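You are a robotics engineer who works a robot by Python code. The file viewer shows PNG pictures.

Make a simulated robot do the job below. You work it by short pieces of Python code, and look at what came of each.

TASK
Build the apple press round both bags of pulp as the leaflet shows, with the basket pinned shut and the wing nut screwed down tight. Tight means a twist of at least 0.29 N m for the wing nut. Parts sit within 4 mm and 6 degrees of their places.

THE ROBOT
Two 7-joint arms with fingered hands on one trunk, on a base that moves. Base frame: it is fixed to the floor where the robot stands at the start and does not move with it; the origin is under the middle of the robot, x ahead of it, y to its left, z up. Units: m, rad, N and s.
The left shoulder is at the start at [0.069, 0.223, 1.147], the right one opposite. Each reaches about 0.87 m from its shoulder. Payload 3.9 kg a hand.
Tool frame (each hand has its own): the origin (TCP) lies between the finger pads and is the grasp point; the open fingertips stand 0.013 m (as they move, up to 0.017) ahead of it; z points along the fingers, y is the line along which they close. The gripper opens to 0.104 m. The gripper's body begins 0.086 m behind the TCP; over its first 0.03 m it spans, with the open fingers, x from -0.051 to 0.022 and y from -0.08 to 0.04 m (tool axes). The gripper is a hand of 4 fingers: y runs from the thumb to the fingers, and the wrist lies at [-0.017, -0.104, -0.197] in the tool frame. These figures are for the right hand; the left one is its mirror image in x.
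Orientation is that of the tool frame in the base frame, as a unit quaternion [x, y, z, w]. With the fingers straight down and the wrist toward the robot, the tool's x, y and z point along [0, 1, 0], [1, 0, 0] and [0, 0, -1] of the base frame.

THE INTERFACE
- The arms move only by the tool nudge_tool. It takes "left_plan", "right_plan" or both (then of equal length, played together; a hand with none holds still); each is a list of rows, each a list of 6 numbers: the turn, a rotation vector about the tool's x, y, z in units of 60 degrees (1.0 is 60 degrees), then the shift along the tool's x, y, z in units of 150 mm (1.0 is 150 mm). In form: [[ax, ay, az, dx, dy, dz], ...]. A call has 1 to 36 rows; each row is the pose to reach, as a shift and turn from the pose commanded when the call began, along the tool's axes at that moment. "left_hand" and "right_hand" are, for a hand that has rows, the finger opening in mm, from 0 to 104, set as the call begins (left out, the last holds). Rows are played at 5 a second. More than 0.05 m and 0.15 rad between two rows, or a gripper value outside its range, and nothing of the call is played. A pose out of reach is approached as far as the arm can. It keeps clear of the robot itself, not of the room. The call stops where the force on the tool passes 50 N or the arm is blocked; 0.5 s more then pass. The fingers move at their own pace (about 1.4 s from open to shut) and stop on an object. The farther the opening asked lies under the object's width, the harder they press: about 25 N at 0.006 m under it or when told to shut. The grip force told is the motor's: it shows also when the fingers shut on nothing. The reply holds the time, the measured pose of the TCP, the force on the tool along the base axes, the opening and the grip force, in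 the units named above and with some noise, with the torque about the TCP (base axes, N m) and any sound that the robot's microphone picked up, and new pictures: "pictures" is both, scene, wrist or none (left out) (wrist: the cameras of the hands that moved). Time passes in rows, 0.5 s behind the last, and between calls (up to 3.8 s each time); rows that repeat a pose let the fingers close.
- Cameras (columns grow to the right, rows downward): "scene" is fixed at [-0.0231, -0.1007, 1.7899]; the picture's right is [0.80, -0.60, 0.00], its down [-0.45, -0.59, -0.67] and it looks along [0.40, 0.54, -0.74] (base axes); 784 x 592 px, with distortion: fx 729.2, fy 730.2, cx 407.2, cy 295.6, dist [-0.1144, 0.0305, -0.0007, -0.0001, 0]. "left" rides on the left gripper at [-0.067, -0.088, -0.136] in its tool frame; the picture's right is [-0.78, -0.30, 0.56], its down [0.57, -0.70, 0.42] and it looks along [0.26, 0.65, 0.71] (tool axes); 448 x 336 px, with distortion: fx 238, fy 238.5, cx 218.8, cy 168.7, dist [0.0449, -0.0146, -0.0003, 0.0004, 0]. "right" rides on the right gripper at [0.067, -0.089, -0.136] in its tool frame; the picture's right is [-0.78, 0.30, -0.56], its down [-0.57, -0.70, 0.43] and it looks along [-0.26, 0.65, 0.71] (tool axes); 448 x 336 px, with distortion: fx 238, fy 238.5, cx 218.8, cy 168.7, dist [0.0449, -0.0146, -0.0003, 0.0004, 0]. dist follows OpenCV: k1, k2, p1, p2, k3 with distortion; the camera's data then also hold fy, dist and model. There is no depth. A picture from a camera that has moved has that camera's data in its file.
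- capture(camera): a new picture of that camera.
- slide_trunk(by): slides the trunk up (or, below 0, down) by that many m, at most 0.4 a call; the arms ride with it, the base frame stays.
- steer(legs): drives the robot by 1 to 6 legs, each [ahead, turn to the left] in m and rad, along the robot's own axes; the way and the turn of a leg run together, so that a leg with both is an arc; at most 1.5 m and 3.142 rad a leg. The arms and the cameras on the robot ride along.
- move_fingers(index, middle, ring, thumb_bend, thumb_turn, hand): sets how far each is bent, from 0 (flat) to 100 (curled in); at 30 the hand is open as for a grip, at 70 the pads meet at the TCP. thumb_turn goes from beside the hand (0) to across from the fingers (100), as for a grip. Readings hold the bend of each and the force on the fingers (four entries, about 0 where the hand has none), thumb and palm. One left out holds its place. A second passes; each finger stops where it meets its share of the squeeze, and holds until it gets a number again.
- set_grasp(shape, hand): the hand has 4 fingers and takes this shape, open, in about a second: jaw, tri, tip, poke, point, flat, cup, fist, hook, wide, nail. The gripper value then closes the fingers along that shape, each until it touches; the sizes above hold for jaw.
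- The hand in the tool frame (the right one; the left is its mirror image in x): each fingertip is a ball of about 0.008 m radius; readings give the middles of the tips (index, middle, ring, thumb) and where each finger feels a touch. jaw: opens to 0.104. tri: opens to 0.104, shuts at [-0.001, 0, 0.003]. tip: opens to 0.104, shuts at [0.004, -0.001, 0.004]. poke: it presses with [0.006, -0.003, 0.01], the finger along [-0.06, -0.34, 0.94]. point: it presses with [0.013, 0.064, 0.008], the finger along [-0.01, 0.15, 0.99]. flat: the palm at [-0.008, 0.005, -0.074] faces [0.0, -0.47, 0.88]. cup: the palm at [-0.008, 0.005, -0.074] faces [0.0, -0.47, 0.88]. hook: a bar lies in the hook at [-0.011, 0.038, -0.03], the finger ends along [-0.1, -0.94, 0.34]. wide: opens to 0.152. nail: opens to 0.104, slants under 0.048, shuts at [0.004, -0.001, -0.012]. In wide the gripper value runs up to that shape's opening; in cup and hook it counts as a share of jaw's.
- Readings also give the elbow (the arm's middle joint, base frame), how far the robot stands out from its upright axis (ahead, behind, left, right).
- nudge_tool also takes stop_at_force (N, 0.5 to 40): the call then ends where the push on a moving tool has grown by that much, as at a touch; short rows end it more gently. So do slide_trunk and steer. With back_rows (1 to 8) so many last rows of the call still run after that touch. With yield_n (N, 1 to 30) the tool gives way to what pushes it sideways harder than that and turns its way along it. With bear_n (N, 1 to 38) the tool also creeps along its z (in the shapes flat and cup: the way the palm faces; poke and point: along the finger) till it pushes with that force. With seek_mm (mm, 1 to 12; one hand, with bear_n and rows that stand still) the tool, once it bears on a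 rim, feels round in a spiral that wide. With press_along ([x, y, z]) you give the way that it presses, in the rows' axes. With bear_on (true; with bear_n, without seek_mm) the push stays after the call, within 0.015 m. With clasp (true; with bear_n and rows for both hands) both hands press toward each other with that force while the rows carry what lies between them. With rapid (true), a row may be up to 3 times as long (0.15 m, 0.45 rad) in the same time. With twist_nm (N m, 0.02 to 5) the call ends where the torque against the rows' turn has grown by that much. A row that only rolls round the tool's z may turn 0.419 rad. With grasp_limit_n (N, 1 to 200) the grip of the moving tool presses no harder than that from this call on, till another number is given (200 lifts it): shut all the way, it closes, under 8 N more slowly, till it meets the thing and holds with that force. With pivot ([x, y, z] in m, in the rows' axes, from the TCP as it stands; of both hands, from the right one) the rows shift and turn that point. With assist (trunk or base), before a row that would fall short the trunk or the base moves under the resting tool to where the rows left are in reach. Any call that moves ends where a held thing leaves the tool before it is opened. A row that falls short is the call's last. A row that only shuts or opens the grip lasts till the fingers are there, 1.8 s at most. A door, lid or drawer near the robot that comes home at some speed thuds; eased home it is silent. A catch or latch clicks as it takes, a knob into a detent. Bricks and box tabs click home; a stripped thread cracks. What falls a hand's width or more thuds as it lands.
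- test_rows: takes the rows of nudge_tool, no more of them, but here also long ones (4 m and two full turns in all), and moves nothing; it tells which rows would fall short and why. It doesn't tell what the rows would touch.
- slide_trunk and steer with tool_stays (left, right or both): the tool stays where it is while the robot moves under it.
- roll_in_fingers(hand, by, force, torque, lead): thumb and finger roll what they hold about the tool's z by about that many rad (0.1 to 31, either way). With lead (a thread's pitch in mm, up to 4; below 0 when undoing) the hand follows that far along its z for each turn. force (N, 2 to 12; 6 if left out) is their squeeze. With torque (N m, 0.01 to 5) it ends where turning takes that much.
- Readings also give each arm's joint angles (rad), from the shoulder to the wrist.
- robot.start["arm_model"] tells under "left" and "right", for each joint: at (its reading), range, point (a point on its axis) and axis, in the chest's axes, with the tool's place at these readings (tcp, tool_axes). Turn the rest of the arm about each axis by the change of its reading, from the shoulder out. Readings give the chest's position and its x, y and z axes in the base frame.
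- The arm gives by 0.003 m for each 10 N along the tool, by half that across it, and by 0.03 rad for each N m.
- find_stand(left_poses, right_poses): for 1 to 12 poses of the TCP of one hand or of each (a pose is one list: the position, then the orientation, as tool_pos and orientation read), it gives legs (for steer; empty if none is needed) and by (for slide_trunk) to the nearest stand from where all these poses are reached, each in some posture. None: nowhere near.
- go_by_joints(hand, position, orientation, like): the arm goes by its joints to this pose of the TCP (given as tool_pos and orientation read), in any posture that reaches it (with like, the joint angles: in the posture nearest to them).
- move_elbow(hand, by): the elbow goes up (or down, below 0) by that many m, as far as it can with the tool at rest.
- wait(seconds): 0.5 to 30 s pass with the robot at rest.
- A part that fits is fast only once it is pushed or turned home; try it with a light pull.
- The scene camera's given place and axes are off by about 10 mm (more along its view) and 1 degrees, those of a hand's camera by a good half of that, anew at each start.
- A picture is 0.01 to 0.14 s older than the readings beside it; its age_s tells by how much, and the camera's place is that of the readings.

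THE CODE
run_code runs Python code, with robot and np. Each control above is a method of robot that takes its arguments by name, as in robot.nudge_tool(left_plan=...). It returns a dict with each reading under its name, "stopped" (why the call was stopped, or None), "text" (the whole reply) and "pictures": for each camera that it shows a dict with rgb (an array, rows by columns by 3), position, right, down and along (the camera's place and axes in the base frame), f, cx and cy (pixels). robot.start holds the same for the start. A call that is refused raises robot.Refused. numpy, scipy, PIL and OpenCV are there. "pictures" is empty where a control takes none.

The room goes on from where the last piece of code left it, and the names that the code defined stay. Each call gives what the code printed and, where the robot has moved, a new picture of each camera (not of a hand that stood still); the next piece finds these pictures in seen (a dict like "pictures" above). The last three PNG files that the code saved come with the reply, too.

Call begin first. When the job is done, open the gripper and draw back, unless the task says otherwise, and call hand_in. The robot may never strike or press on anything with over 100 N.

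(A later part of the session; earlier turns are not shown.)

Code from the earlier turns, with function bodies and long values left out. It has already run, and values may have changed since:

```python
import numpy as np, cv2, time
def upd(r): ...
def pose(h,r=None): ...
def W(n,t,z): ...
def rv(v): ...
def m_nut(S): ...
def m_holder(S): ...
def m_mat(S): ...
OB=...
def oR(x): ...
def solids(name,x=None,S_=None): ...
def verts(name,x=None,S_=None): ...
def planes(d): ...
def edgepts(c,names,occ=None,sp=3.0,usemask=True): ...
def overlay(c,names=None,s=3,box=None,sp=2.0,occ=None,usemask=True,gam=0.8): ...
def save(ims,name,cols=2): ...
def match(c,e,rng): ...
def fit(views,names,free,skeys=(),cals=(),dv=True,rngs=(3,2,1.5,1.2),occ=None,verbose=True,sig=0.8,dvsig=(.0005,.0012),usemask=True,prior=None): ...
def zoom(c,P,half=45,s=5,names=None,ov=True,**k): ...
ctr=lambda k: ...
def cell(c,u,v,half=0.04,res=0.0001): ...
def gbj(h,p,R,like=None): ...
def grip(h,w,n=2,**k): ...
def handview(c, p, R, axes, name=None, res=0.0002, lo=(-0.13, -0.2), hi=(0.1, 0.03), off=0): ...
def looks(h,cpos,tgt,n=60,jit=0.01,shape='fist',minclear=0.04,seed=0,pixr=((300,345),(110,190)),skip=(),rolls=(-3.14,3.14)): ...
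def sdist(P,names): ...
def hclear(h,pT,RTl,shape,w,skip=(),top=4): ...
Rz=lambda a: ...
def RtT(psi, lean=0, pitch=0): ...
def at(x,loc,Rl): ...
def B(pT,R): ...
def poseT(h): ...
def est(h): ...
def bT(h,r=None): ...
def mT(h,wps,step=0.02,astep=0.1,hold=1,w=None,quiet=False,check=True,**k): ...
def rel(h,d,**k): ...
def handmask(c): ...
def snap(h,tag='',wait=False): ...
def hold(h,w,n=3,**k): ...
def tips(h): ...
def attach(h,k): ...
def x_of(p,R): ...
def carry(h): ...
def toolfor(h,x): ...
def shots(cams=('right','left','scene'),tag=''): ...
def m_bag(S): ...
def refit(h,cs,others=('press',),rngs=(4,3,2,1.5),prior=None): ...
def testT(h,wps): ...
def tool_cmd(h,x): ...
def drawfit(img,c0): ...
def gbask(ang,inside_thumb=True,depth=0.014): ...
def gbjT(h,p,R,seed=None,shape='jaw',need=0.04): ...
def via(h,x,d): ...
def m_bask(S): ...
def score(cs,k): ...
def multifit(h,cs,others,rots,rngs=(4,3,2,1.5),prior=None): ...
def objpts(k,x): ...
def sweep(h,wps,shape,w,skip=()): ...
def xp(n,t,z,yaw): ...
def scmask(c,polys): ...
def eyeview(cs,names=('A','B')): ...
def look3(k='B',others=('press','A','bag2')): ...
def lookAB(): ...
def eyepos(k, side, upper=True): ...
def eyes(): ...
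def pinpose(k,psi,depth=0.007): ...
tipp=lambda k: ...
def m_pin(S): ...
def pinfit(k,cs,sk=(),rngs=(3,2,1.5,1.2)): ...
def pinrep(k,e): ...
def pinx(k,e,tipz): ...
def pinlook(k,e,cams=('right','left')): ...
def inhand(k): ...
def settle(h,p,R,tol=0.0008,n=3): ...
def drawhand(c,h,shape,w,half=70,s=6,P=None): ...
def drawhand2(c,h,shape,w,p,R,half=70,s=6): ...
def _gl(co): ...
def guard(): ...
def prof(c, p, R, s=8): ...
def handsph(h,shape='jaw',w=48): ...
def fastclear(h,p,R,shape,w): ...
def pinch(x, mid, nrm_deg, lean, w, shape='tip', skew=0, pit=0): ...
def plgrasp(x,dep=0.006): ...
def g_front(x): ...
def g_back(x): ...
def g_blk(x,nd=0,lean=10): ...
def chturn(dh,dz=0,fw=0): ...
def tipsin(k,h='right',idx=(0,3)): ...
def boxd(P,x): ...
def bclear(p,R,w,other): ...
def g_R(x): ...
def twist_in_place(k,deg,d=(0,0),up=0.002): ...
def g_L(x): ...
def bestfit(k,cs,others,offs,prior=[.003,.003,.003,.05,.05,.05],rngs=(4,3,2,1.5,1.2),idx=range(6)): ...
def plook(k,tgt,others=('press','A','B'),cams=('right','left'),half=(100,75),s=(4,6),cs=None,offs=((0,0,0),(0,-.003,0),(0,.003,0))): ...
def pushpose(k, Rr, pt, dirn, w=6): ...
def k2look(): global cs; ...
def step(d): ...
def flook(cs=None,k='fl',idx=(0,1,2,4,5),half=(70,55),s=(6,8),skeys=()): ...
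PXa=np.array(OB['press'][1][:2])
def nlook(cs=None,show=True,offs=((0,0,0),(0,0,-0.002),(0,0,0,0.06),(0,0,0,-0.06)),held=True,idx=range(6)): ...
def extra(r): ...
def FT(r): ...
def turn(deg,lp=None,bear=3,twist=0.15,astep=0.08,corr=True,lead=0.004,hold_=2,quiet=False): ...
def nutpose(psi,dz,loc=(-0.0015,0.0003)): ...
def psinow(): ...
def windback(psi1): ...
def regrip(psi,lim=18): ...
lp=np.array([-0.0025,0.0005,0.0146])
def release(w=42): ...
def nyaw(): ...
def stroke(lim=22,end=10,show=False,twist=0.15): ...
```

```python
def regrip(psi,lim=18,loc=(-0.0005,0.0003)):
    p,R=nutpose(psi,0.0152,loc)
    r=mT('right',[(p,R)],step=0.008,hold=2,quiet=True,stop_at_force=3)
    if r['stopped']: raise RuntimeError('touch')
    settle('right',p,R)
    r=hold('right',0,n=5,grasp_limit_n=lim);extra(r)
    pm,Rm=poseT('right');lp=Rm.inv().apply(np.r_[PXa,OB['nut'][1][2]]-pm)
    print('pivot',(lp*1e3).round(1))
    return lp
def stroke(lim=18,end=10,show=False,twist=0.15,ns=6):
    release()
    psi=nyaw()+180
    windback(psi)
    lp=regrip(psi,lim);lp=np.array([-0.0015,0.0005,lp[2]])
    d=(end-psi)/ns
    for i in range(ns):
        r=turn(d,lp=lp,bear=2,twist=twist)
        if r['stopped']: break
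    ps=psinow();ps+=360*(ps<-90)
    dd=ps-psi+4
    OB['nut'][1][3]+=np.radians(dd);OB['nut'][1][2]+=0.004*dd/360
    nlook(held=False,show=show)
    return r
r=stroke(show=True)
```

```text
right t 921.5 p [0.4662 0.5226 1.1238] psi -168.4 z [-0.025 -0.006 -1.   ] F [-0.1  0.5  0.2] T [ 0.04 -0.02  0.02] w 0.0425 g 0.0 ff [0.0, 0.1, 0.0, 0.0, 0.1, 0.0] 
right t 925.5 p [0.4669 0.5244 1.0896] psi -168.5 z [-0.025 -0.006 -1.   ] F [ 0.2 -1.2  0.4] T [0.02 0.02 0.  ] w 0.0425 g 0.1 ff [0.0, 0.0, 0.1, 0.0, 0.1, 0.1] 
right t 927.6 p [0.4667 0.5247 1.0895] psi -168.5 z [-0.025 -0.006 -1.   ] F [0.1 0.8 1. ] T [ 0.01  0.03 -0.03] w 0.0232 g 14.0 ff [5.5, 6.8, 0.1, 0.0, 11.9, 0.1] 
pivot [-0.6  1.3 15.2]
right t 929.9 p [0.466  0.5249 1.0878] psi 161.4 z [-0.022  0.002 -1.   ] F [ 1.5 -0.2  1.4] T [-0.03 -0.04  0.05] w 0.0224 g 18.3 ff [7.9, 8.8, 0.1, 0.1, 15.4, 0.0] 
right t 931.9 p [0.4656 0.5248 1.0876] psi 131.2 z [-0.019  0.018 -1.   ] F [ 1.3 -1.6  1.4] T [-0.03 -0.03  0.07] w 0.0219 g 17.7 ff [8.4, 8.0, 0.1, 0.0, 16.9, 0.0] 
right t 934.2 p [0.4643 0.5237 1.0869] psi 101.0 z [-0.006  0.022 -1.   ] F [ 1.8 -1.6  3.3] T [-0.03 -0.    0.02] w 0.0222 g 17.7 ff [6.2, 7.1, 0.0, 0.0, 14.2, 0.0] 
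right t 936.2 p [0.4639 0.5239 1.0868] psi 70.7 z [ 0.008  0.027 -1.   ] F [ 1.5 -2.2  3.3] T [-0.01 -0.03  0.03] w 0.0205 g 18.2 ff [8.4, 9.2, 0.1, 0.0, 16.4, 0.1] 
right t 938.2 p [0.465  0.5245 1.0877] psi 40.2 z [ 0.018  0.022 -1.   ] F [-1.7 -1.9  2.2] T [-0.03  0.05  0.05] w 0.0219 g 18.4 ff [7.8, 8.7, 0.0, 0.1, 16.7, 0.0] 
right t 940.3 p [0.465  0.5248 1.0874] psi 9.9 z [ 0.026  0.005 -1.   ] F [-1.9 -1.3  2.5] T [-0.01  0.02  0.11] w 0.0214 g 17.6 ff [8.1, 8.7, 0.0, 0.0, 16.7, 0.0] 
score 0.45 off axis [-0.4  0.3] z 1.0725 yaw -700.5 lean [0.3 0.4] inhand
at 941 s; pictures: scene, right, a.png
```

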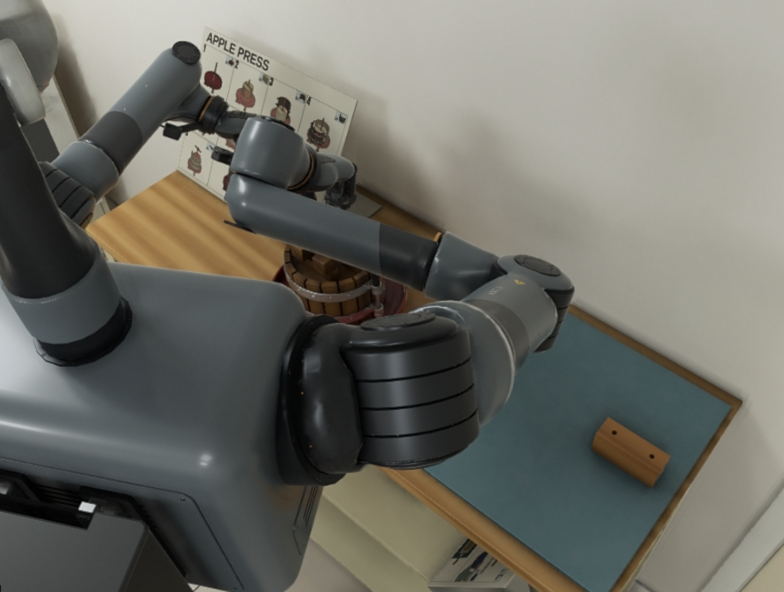

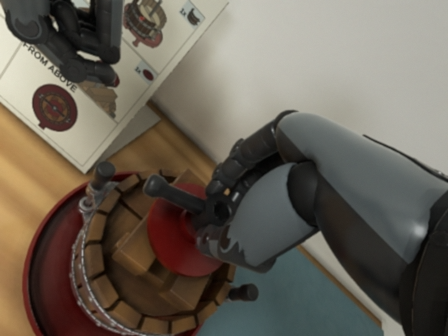

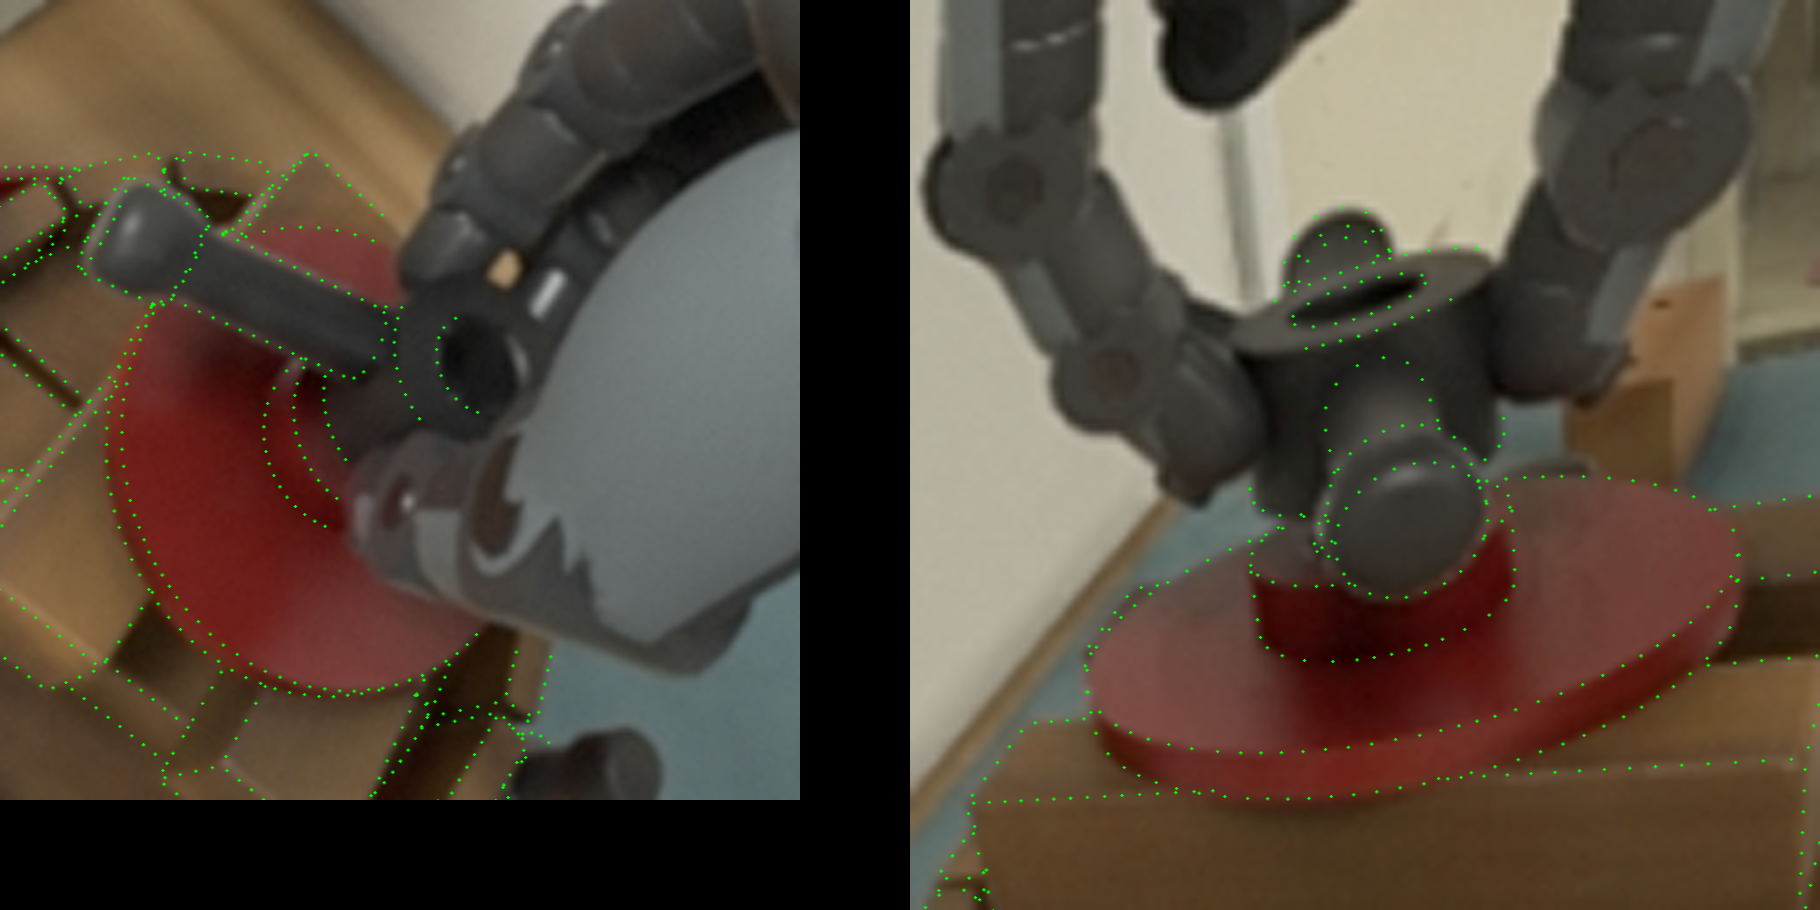

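```python
r=stroke()
if not r['stopped']: r=stroke(show=True)
```

```text
right t 949.9 p [0.4655 0.5242 1.1225] psi -160.8 z [-0.028 -0.005 -1.   ] F [-0.2 -0.1  0.6] T [0.01 0.01 0.03] w 0.042 g 0.1 ff [0.0, 0.0, 0.1, 0.0, 0.1, 0.0] 
right t 954.0 p [0.4665 0.5237 1.0882] psi -160.4 z [-0.021 -0.008 -1.   ] F [-0.8 -0.4  0.4] T [ 0.01 -0.   -0.01] w 0.042 g 0.1 ff [0.0, 0.0, 0.0, 0.0, 0.1, 0.0] 
right t 956.1 p [0.4663 0.5222 1.0883] psi -160.4 z [-0.021 -0.008 -1.   ] F [-0.7 -2.3 -0.1] T [0.   0.02 0.  ] w 0.021 g 17.6 ff [8.3, 7.0, 0.0, 0.0, 13.5, 0.0] 
pivot [-3.1 -0.1 15.8]
right t 958.1 p [0.4642 0.5229 1.0872] psi 168.0 z [-0.02   0.006 -1.   ] F [ 0.1 -1.3  2.3] T [0.02 0.04 0.07] w 0.0203 g 17.9 ff [9.7, 8.8, 0.0, 0.1, 16.5, 0.0] 
right t 960.1 p [0.463  0.5236 1.0863] psi 136.4 z [-0.017  0.016 -1.   ] F [-2.   2.3  0.8] T [-0.    0.04  0.07] w 0.0203 g 17.6 ff [9.6, 10.2, 0.0, 0.0, 15.3, 0.0] 
right t 962.1 p [0.4625 0.5242 1.0867] psi 105.1 z [-0.003  0.024 -1.   ] F [-0.7  3.6  2.4] T [ 0.08 -0.01  0.09] w 0.0205 g 18.3 ff [9.6, 11.1, 0.1, 0.0, 14.8, 0.0] 
right t 964.3 p [0.4624 0.5255 1.0871] psi 73.4 z [ 0.009  0.02  -1.   ] F [1.6 3.6 2.5] T [0.03 0.01 0.06] w 0.0195 g 18.3 ff [9.6, 11.2, 0.0, 0.0, 14.7, 0.1] 
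right t 966.2 p [0.4632 0.5276 1.0856] psi 41.6 z [ 0.02   0.014 -1.   ] F [0.7 3.9 2.5] T [-0.01  0.    0.03] w 0.0194 g 18.1 ff [10.4, 10.7, 0.1, 0.0, 15.1, 0.0] 
right t 968.2 p [0.4647 0.5293 1.0857] psi 10.0 z [ 0.023  0.002 -1.   ] F [2.2 2.9 2.5] T [-0.01 -0.03  0.05] w 0.0194 g 17.9 ff [10.2, 11.3, 0.1, 0.0, 14.9, 0.0] 
score 0.42 off axis [-0.2  0.5] z 1.0704 yaw -889.1 lean [-0.1  0.2] inhand  
right t 978.7 p [0.4646 0.5218 1.1205] psi -168.9 z [-0.03  -0.007 -1.   ] F [ 0.3 -0.8  0.1] T [-0.   -0.02 -0.03] w 0.0423 g 0.0 ff [0.1, 0.1, 0.0, 0.1, 0.0, 0.0] 
right t 982.9 p [0.468  0.5233 1.0861] psi -168.8 z [-0.023 -0.008 -1.   ] F [ 0.4 -0.9  0.6] T [ 0.04 -0.01 -0.01] w 0.0423 g 0.0 ff [0.0, 0.0, 0.0, 0.0, 0.0, 0.0] 
right t 985.3 p [0.4665 0.5219 1.0865] psi -168.8 z [-0.024 -0.01  -1.   ] F [-1.5 -2.6  0.1] T [ 0.01 -0.    0.04] w 0.0215 g 17.6 ff [9.4, 9.4, 0.0, 0.0, 15.0, 0.1] 
pivot [-3.4  0.5 16.2]
right t 987.3 p [0.4643 0.5219 1.0852] psi 161.1 z [-0.024  0.005 -1.   ] F [-2.4 -2.2  2.6] T [-0.   -0.02  0.07] w 0.0214 g 17.8 ff [9.5, 9.3, 0.0, 0.0, 16.1, 0.0] 
right t 989.3 p [0.4637 0.524  1.0853] psi 130.6 z [-0.017  0.018 -1.   ] F [-3.1 -0.5  2.3] T [ 0.04 -0.01  0.  ] w 0.0212 g 18.2 ff [9.6, 9.6, 0.1, 0.0, 15.8, 0.0] 
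right t 991.3 p [0.4629 0.5247 1.085 ] psi 100.6 z [-0.006  0.024 -1.   ] F [-2.   1.6  3.2] T [0.03 0.01 0.06] w 0.0211 g 18.0 ff [10.2, 9.5, 0.1, 0.0, 15.8, 0.1] 
right t 993.3 p [0.4615 0.5266 1.0848] psi 70.2 z [ 0.007  0.025 -1.   ] F [-1.7  3.1  1.8] T [0.02 0.01 0.05] w 0.0214 g 17.9 ff [9.6, 10.7, 0.0, 0.0, 16.6, 0.0] 
right t 995.4 p [0.4634 0.526  1.0844] psi 40.2 z [ 0.02   0.009 -1.   ] F [0.1 3.7 2.2] T [-0.   -0.05 -0.02] w 0.0215 g 18.2 ff [10.3, 11.2, 0.0, 0.1, 16.6, 0.1] 
right t 997.5 p [0.4652 0.528  1.0828] psi 9.9 z [ 0.021  0.007 -1.   ] F [1.2 2.7 0.7] T [ 0.01 -0.06  0.08] w 0.0214 g 18.1 ff [9.9, 10.9, 0.0, 0.0, 15.8, 0.1] 
score 0.41 off axis [-0.4  0.6] z 1.0683 yaw -1068.6 lean [0.6 0.1] inhand
at 998 s; pictures: scene, right, a.png
```

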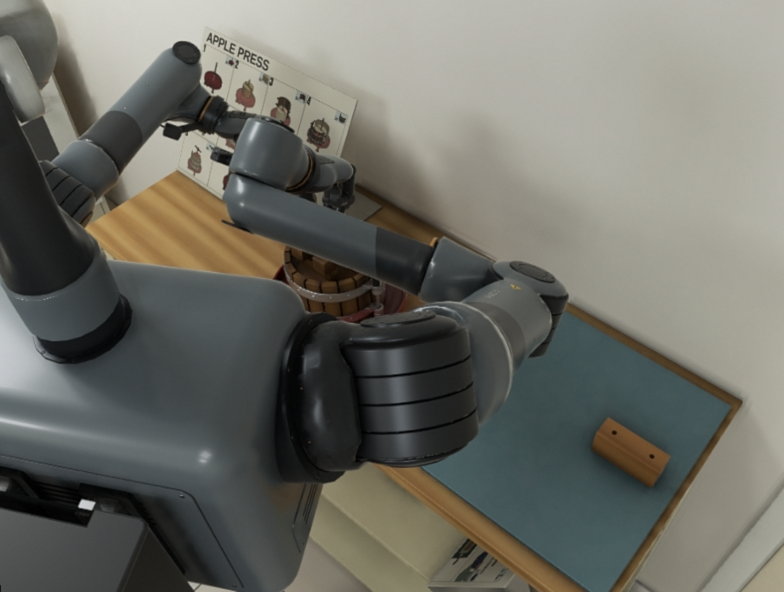

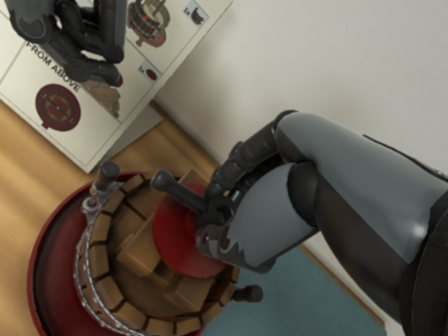

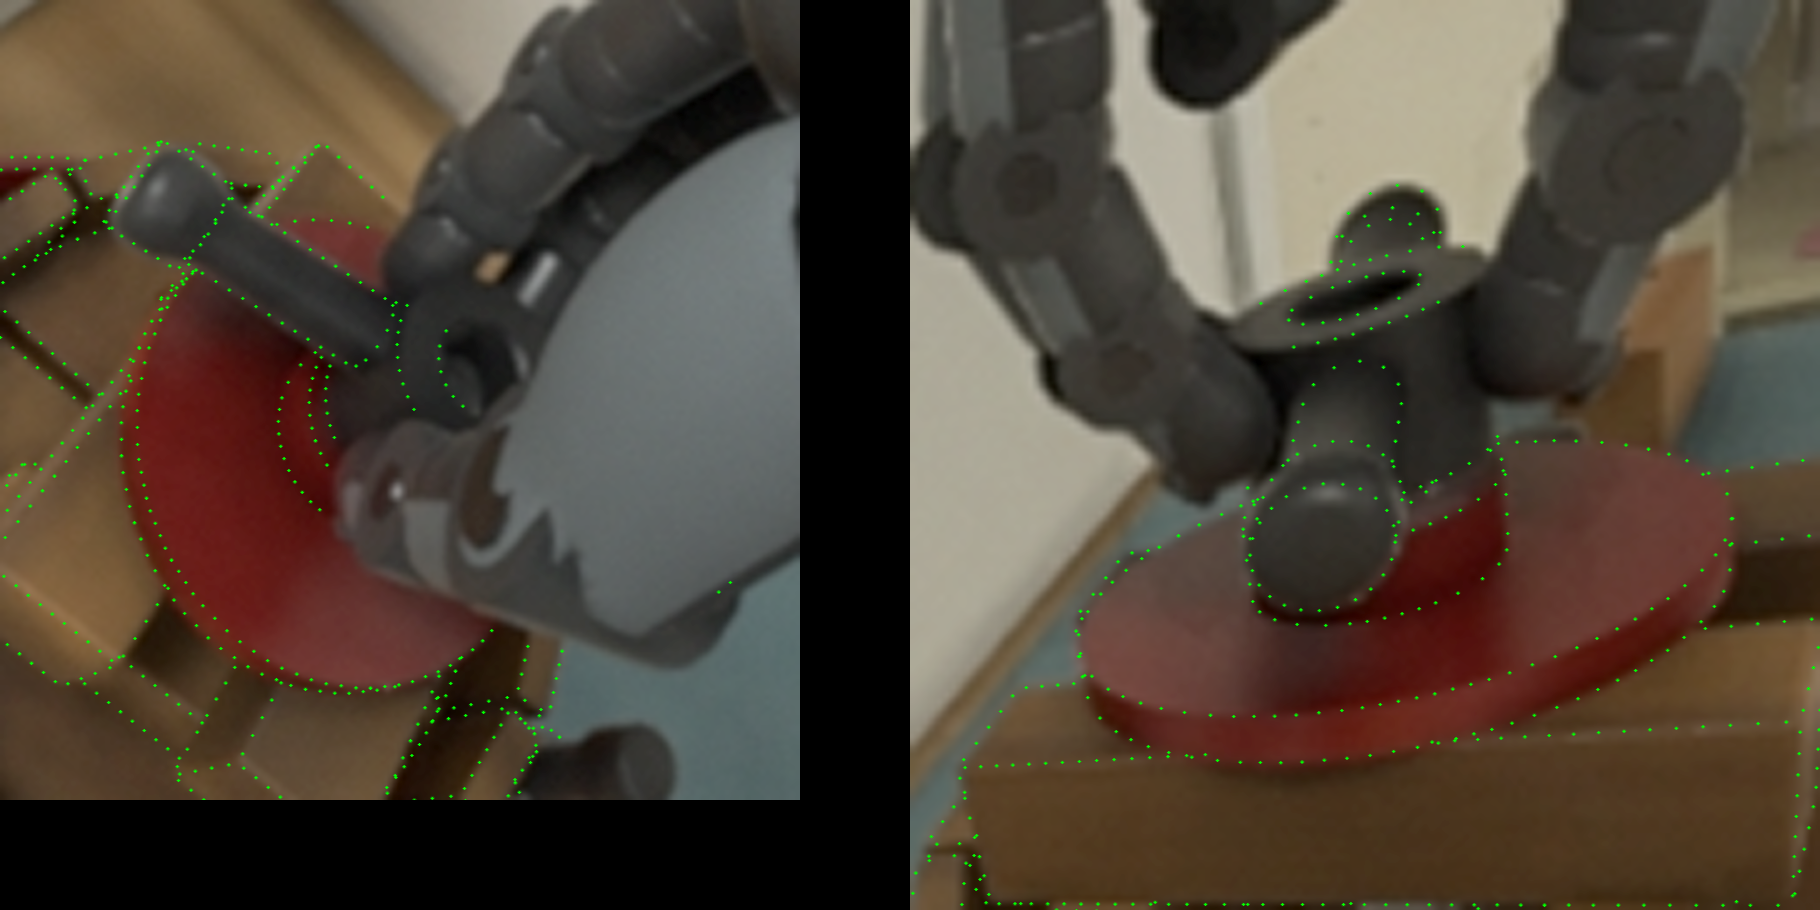

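```python
def regrip(psi,lim=18,loc=(0.0005,0.0003),dz=0.0155):
    p,R=nutpose(psi,dz,loc)
    r=mT('right',[(p,R)],step=0.008,hold=2,quiet=True,stop_at_force=3)
    if r['stopped']: raise RuntimeError('touch')
    settle('right',p,R)
    r=hold('right',0,n=5,grasp_limit_n=lim);extra(r)
    pm,Rm=poseT('right');lp=Rm.inv().apply(np.r_[PXa,OB['nut'][1][2]]-pm)
    print('pivot',(lp*1e3).round(1))
    return lp
r=stroke(show=True)
```

```text
right t 1007.2 p [0.4657 0.5221 1.1188] psi -168.6 z [-0.025 -0.006 -1.   ] F [-0.2  0.4 -0.6] T [-0.01  0.02  0.  ] w 0.043 g 0.0 ff [0.0, 0.0, 0.0, 0.1, 0.1, 0.1] 
right t 1011.2 p [0.4669 0.5251 1.0839] psi -168.7 z [-0.024 -0.007 -1.   ] F [ 0.5  0.2 -0.4] T [-0.01  0.    0.01] w 0.043 g 0.2 ff [0.1, 0.0, 0.0, 0.0, 0.1, 0.1] 
right t 1013.7 p [0.4667 0.525  1.0839] psi -168.7 z [-0.024 -0.007 -1.   ] F [ 0.6 -0.7  0.1] T [-0.01  0.02 -0.06] w 0.0229 g 15.5 ff [6.5, 7.1, 0.1, 0.0, 13.1, 0.0] 
pivot [-0.3  1.3 15.6]
right t 1015.8 p [0.4659 0.5235 1.0832] psi 161.1 z [-0.025  0.004 -1.   ] F [-0.5  0.2  1.7] T [ 0.01 -0.    0.04] w 0.0228 g 18.3 ff [9.0, 7.9, 0.0, 0.0, 15.4, 0.0] 
right t 1017.8 p [0.4656 0.5242 1.0841] psi 131.0 z [-0.019  0.016 -1.   ] F [2.6 2.1 1.5] T [0.   0.   0.03] w 0.0224 g 18.6 ff [8.8, 8.5, 0.0, 0.1, 15.1, 0.0] 
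right t 1019.8 p [0.4637 0.5248 1.0824] psi 100.8 z [-0.006  0.024 -1.   ] F [-0.3 -1.4  3.1] T [0.   0.   0.04] w 0.022 g 18.0 ff [8.7, 8.2, 0.0, 0.0, 16.3, 0.0] 
right t 1021.8 p [0.4643 0.5242 1.0811] psi 70.5 z [ 0.004  0.028 -1.   ] F [ 1.8 -1.6  3.4] T [ 0.01 -0.03  0.04] w 0.0219 g 17.8 ff [8.7, 9.0, 0.1, 0.0, 16.2, 0.0] 
right t 1023.9 p [0.4643 0.5245 1.0809] psi 40.3 z [ 0.021  0.02  -1.   ] F [ 2.1 -0.8  0.4] T [ 0.02 -0.    0.05] w 0.0219 g 17.8 ff [9.5, 9.0, 0.0, 0.0, 15.0, 0.1] 
right t 1025.9 p [0.4636 0.526  1.0804] psi 9.9 z [ 0.026  0.008 -1.   ] F [-0.4 -0.2  2.4] T [0.   0.01 0.08] w 0.0219 g 18.3 ff [9.2, 8.5, 0.0, 0.0, 15.8, 0.0] 
score 0.40 off axis [-0.5  0.7] z 1.0664 yaw -1241.8 lean [ 0.2 -0.2] inhand
at 1026 s; pictures: scene, a.png
```

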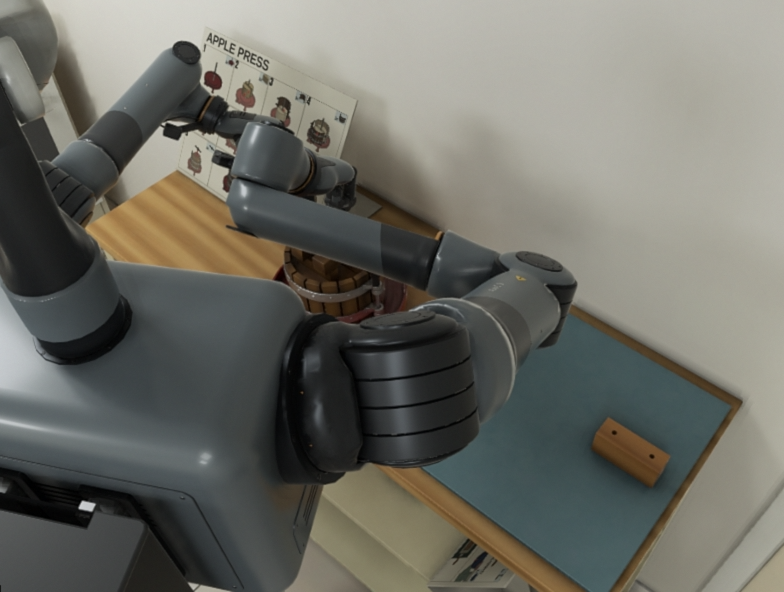

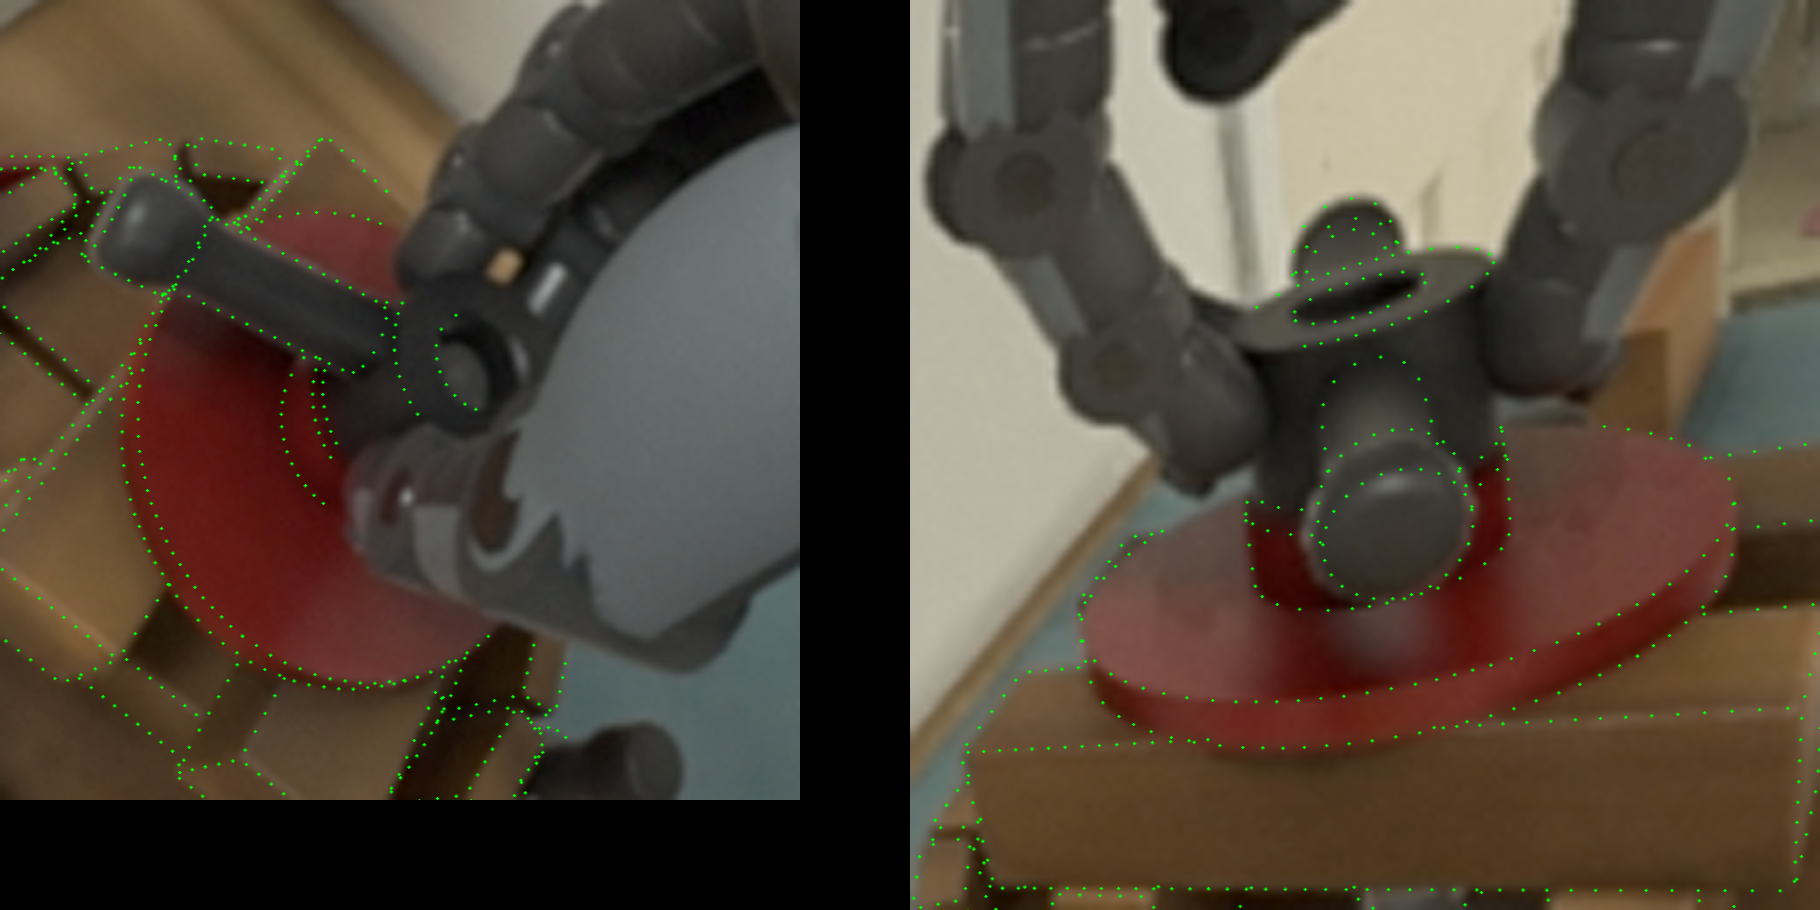

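```python
r=stroke(show=True)
print(OB['fl'][1])
```

```text
right t 1035.6 p [0.4693 0.5235 1.1175] psi -161.8 z [-0.023 -0.011 -1.   ] F [ 0.   0.1 -0.2] T [ 0.01  0.03 -0.01] w 0.0418 g 0.1 ff [0.0, 0.1, 0.1, 0.0, 0.0, 0.0] 
right t 1038.2 p [0.4654 0.5255 1.0819] psi -161.8 z [-0.023 -0.011 -1.   ] F [ 0.2  0.4 -0.1] T [ 0.02 -0.01  0.  ] w 0.0418 g 0.0 ff [0.0, 0.0, 0.1, 0.0, 0.0, 0.0] 
right t 1040.2 p [0.4658 0.5259 1.082 ] psi -162.0 z [-0.023 -0.011 -1.   ] F [-1.3 -0.2 -0.5] T [-0.03  0.03  0.  ] w 0.021 g 13.6 ff [5.4, 7.9, 0.1, 0.1, 12.2, 0.0] 
pivot [ 0.6  0.7 15.6]
right t 1042.2 p [0.4649 0.5235 1.0823] psi 167.2 z [-0.023  0.002 -1.   ] F [ 0.6 -0.6  2.5] T [-0.01  0.    0.04] w 0.0207 g 18.0 ff [8.1, 9.5, 0.0, 0.0, 16.7, 0.0] 
right t 1044.3 p [0.4646 0.5235 1.0819] psi 135.5 z [-0.018  0.024 -1.   ] F [ 1.9 -0.5  1.8] T [-0.01 -0.05  0.04] w 0.0202 g 17.9 ff [8.3, 9.9, 0.1, 0.0, 17.7, 0.1] 
right t 1046.5 p [0.4644 0.524  1.0803] psi 104.0 z [-0.004  0.022 -1.   ] F [ 2.6 -0.9  2.9] T [ 0.02 -0.01  0.06] w 0.0203 g 17.9 ff [8.4, 10.3, 0.1, 0.1, 17.7, 0.1] 
right t 1048.4 p [0.4646 0.5244 1.0801] psi 72.8 z [ 0.004  0.022 -1.   ] F [ 1.5 -0.6  1.4] T [0.04 0.02 0.04] w 0.0199 g 17.6 ff [9.1, 9.6, 0.0, 0.0, 16.4, 0.0] 
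right t 1050.6 p [0.4646 0.5253 1.0796] psi 41.7 z [ 0.017  0.018 -1.   ] F [ 1.8 -1.4  1.2] T [-0.03 -0.01  0.05] w 0.0203 g 17.9 ff [9.3, 10.2, 0.0, 0.1, 16.5, 0.0] 
right t 1052.7 p [0.465  0.5255 1.0792] psi 10.0 z [ 0.021  0.004 -1.   ] F [-1.2 -2.   1.1] T [-0.03  0.02  0.05] w 0.0203 g 17.8 ff [9.0, 9.6, 0.1, 0.0, 16.8, 0.1] 
score 0.44 off axis [-0.5  0.3] z 1.0644 yaw -1420.9 lean [0.2 0. ] inhand  
[ 0.4652  0.525   1.0456  0.     -0.0067 -0.0038]
at 1053 s; pictures: scene, a.png
```

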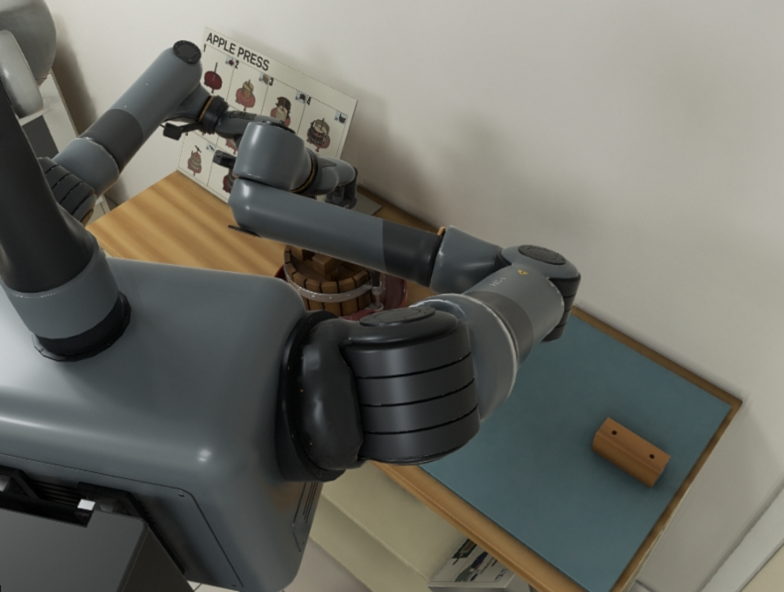

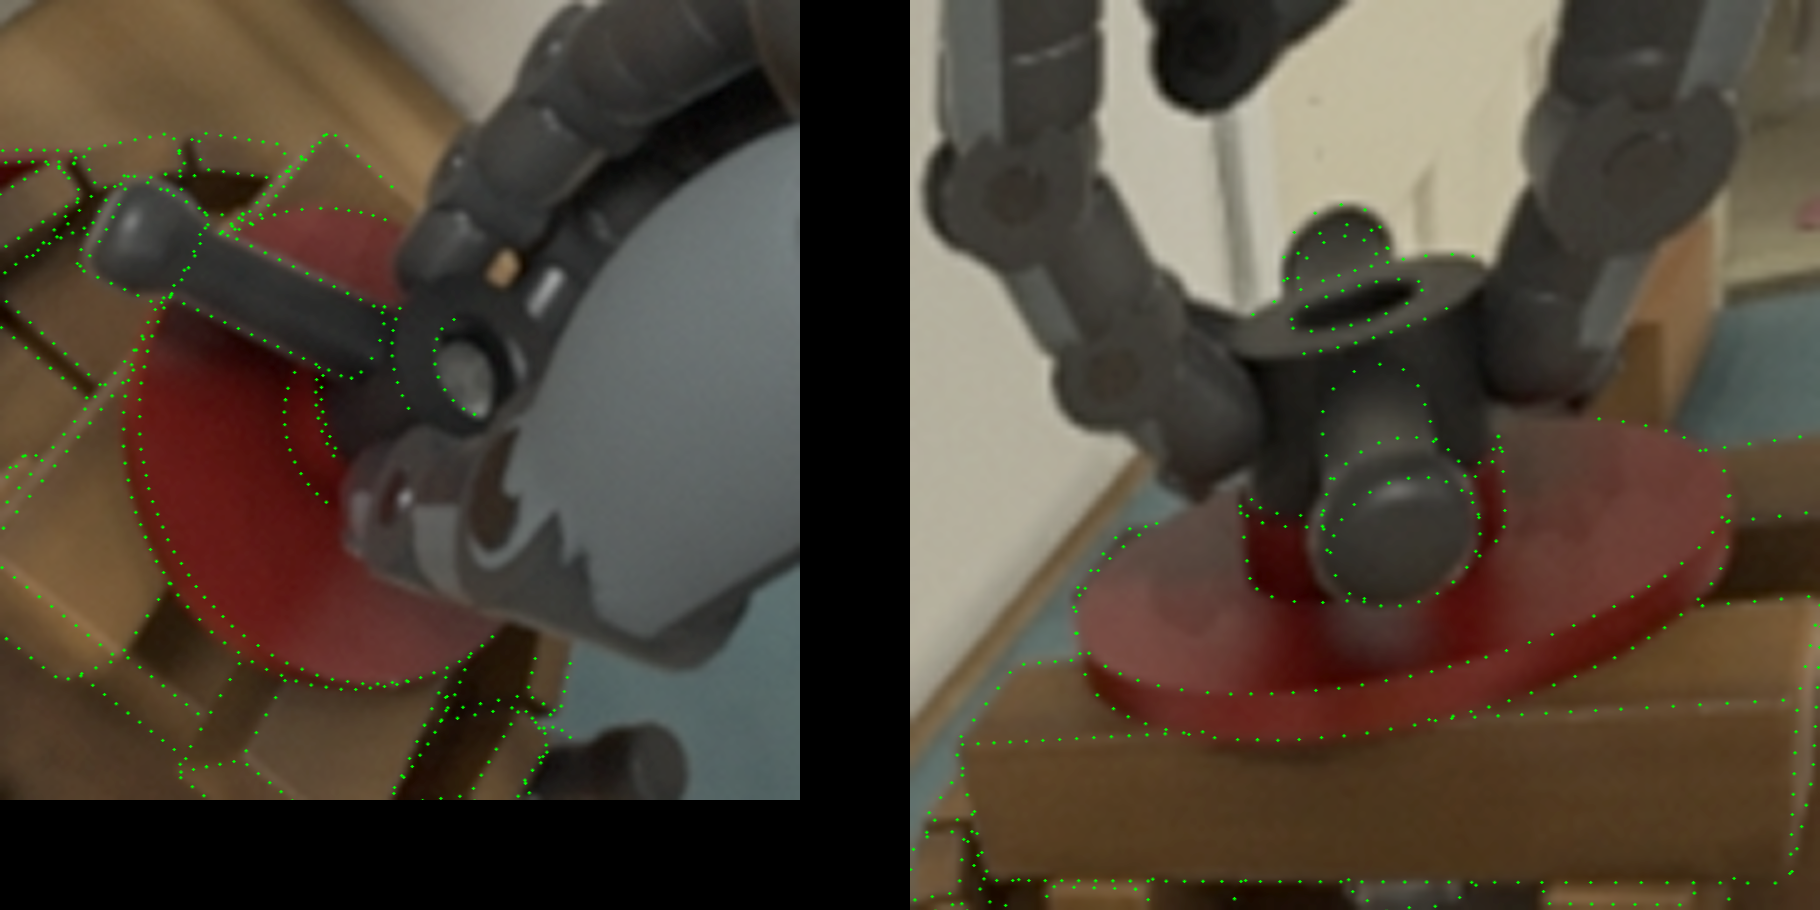

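```python
release();psi=nyaw()+180;windback(psi)
lp=regrip(psi,22);lp=np.array([-0.001,0.0005,lp[2]])
for i in range(9):
    r=turn(-20,lp=lp,bear=2,twist=0.12,astep=0.06,hold_=3)
    if r['stopped'] or FT(r)[1][2]>0.13: break
ps=psinow();ps+=360*(ps<-90);dd=ps-psi+6
OB['nut'][1][3]+=np.radians(dd);OB['nut'][1][2]+=0.004*dd/360
cs=nlook(held=False)
print(r['text'])
```

```text
right t 1062.3 p [0.4661 0.5238 1.1134] psi -161.0 z [-0.022 -0.007 -1.   ] F [-0.5 -0.9 -0.2] T [-0.05 -0.03  0.01] w 0.0425 g 0.0 ff [0.1, 0.1, 0.0, 0.1, 0.1, 0.1] 
right t 1065.7 p [0.4659 0.5247 1.0797] psi -161.1 z [-0.022 -0.007 -1.   ] F [-0.3  0.2 -0.2] T [ 0.02 -0.05  0.03] w 0.0425 g 0.0 ff [0.0, 0.1, 0.0, 0.1, 0.0, 0.1] 
right t 1067.8 p [0.468  0.5231 1.0785] psi -161.1 z [-0.022 -0.007 -1.   ] F [ 3.1 -0.4 -0.5] T [ 0.01 -0.03  0.  ] w 0.0215 g 21.9 ff [9.8, 10.3, 0.1, 0.0, 21.4, 0.1] 
pivot [-2.7  1.9 14.1]
right t 1070.2 p [0.4659 0.5245 1.0789] psi 179.0 z [-0.023 -0.    -1.   ] F [ 2.3 -1.   2. ] T [-0.04 -0.02  0.06] w 0.021 g 21.8 ff [11.3, 8.0, 0.0, 0.0, 19.7, 0.0] 
right t 1072.6 p [0.4658 0.5228 1.0787] psi 159.6 z [-0.022  0.006 -1.   ] F [-0.3 -0.   0.6] T [-0.01 -0.01  0.21] w 0.0208 g 22.4 ff [11.5, 9.5, 0.1, 0.1, 18.5, 0.0] STOP: stopped in row 7 (right hand): the torque grew by the amount asked; the commanded pose is now the measured one
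    ['stopped in row 7 (right hand): the torque grew by the amount asked; the commanded pose is now the measured one']
   TEXT: ['stopped in row 7 (right hand): the torque grew by the amount asked; the commanded pose is now the measured one']
score 0.44 off axis [-0.1 -0.8] z 1.064 yaw -1450.0 lean [-0.7 -0.3] inhand  
time: 1072.6
left_tool_pos: [0.3572, 0.7749, 1.0415]
left_orientation: [0.856, 0.466, -0.062, 0.216]
left_ft_force: [0.3, 0.5, -0.3]
left_ft_torque: [-0.02, 0.02, 0.02]
left_width: 0.0001
left_grasp_force: 0.0
left_shape: fist
left_bend: [99.0, 100.0, 100.0, 84.0, 84.0]
left_finger forces: [0.0, 0.0, 0.0, 0.0, 0.0, 0.0]
left_fingertips: [[-0.0079, -0.0045, -0.0562], [0.0117, -0.0069, -0.0554], [0.029, -0.0105, -0.0611], [-0.0208, 0.0162, -0.0179]]
left_joint angles: [1.018, 0.408, -0.34, 0.679, 1.648, -1.473, -1.084]
left_elbow: [0.0041, 0.6854, 1.2394]
right_tool_pos: [0.3469, 0.6082, 1.0787]
right_orientation: [-0.654, 0.757, 0.008, -0.008]
right_ft_force: [-0.3, -0.1, 0.6]
right_ft_torque: [-0.01, -0.01, 0.21]
right_width: 0.0208
right_grasp_force: 22.4
right_shape: tri
right_bend: [63.0, 62.0, 100.0, 62.0, 100.0]
right_finger forces: [11.5, 9.5, 0.1, 0.1, 18.5, 0.0]
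right_fingertips: [[0.0082, 0.0178, 0.0039], [-0.0108, 0.0192, 0.0024], [-0.0298, -0.0039, -0.0649], [-0.0008, -0.0189, 0.0023]]
right_touch: [[0.0068, 0.0133, 0.0035], [-0.0082, 0.014, 0.0028], -, [-0.0017, -0.0132, 0.0034]]
right_joint angles: [1.227, 0.623, -1.07, 1.356, 1.99, -1.466, -1.354]
right_elbow: [0.41, 0.2622, 1.2997]
right joints allow a turn about the tool's z of: [3.84, -1.92]
trunk travel left (down, up): [-0.799, 0.141]
robot x, y, heading: [-0.0646, 0.2452, 0.738]
stands out: [0.74, 0.24, 0.349, 0.381]
chest position: [-0.0637, 0.246, 1.3463]
chest axes: [[0.7384, 0.6744, -0.0001], [-0.6744, 0.7384, 0.0], [0.0001, 0.0001, 1.0]]
stopped in row 7 (right hand): the torque grew by the amount asked; the commanded pose is now the measured one
at 1073 s; pictures: scene, right, a.png
```

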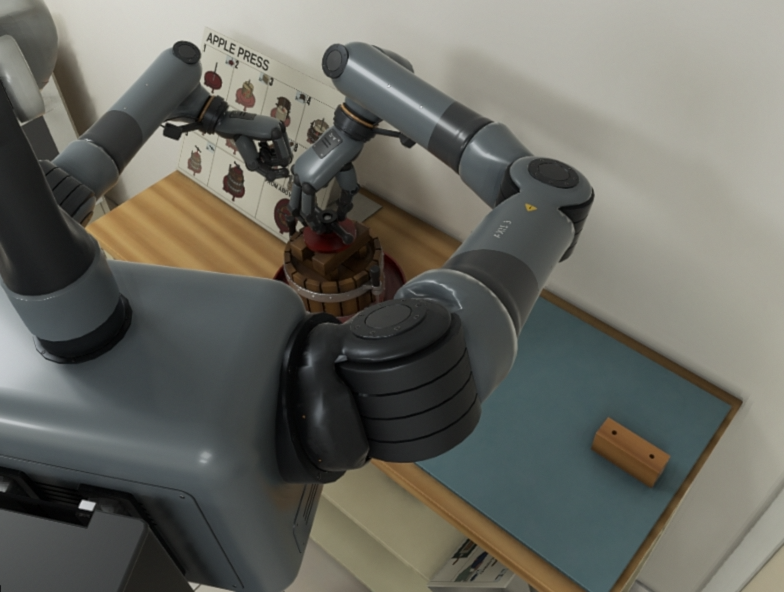

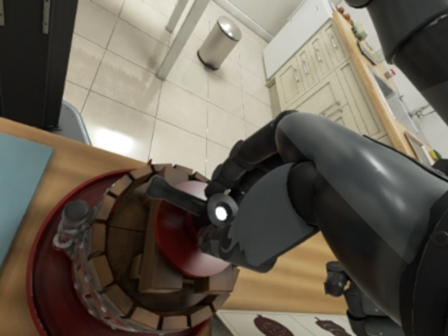

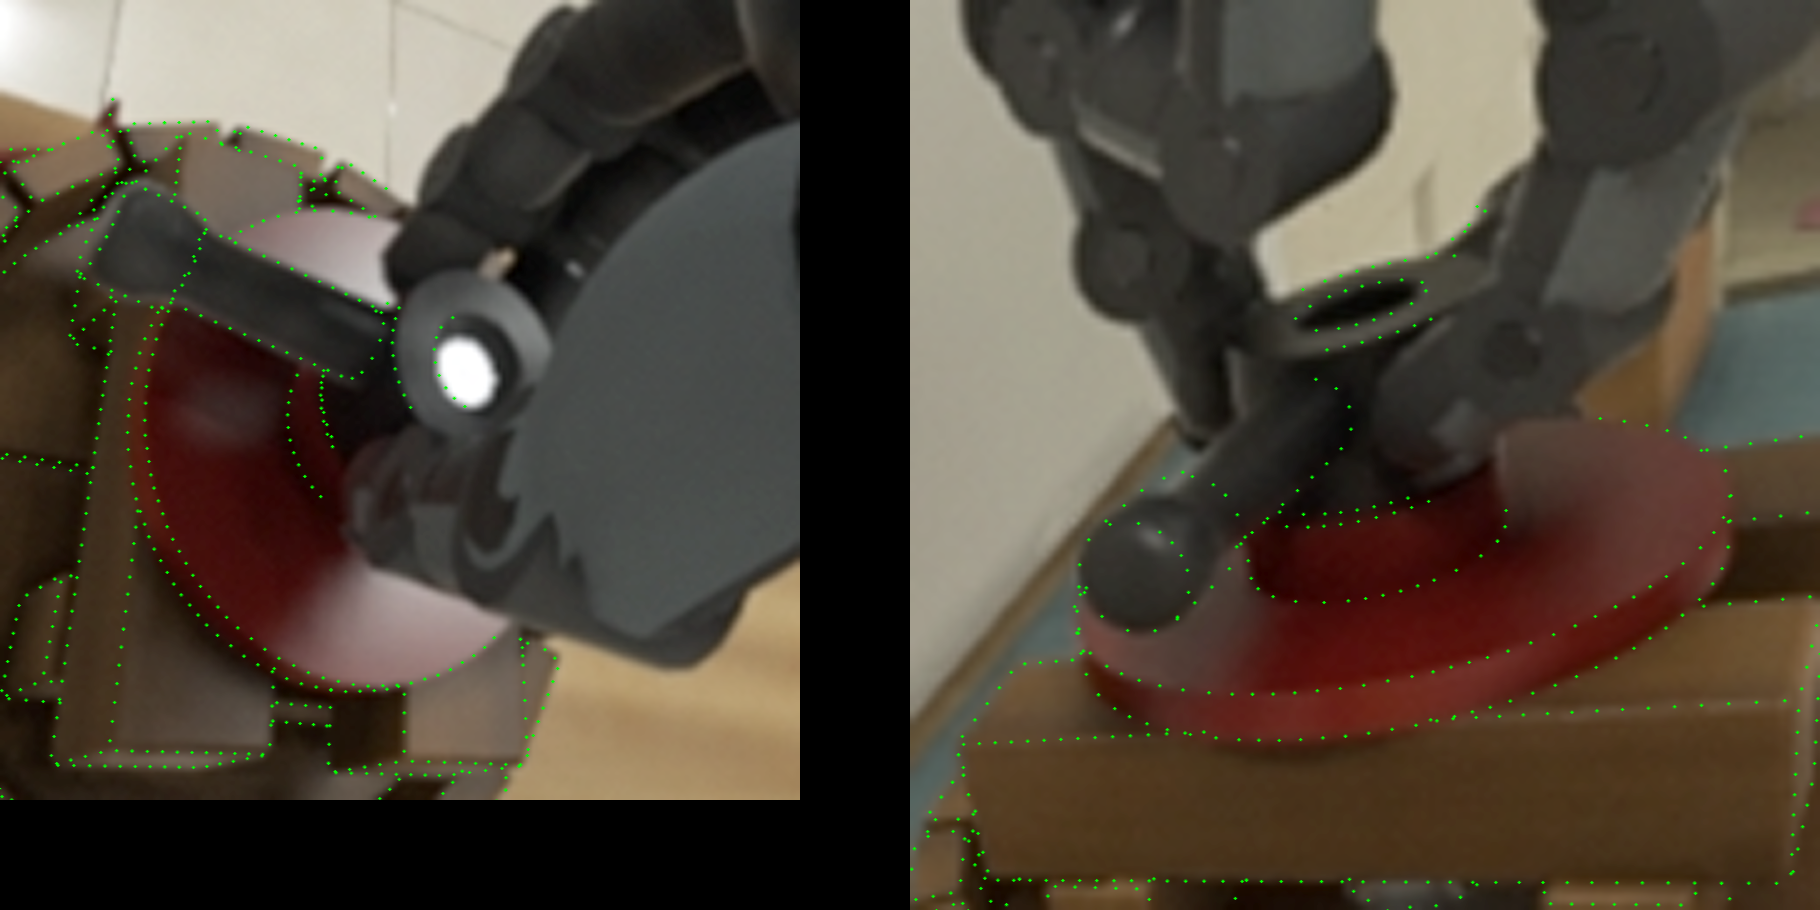

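```python
def tz(n=4):
    T=[];F=[]
    for i in range(n):
        r=upd(robot.wait(seconds=0.5));f,t=FT(r);T.append(t);F.append(f)
    T=np.array(T);F=np.mean(F,0)
    p,R=pose('right');ax=W(np.r_[PXa,p[2]]) if False else None
    print('   mean T',T.mean(0).round(3),'Tz',T[:,2].round(2),'F',F.round(1),'psi',round(psinow(),1));return T[:,2].mean()
ref=shots(('left',))[0]
tz()
for i in range(3):
    r=turn(-3,lp=lp,bear=0,twist=0.15,astep=0.02,lead=0,hold_=2)
    t=tz()
    if t>0.36 or r['stopped']: break
cs=nlook(held=False)
```

```text
mean T [-0.012  0.008  0.22 ] Tz [0.24 0.22 0.22 0.2 ] F [ 0.2 -0.   0.9] psi 159.6
right t 1076.8 p [0.4654 0.5224 1.0787] psi 156.7 z [-0.018  0.004 -1.   ] F [3.3 0.4 1.8] T [-0.02 -0.04  0.2 ] w 0.0204 g 21.9 ff [10.6, 9.7, 0.1, 0.0, 20.4, 0.0] 
   mean T [0.002 0.    0.185] Tz [0.15 0.17 0.22 0.2 ] F [2.5 0.5 1. ] psi 156.7
right t 1079.9 p [0.4657 0.5224 1.0788] psi 153.6 z [-0.02   0.006 -1.   ] F [-1.7 -0.9 -0.5] T [0.   0.02 0.23] w 0.0208 g 22.3 ff [12.3, 10.1, 0.1, 0.1, 19.7, 0.0] 
   mean T [-0.     0.003  0.258] Tz [0.26 0.26 0.25 0.26] F [-0.4 -0.5 -0.1] psi 153.8
right t 1083.0 p [0.4661 0.5229 1.0782] psi 151.0 z [-0.023  0.007 -1.   ] F [-0.5  0.1  0.3] T [-0.03 -0.01  0.28] w 0.0208 g 22.0 ff [12.5, 9.9, 0.0, 0.0, 19.5, 0.0] 
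   mean T [0.005 0.002 0.252] Tz [0.27 0.26 0.24 0.24] F [-0.5 -1.2  0.2] psi 151.0
score 0.43 off axis [ 0.  -0.5] z 1.0641 yaw -1455.1 lean [-1.  -0.3] inhand
at 1086 s; pictures: scene, right, a.png
```

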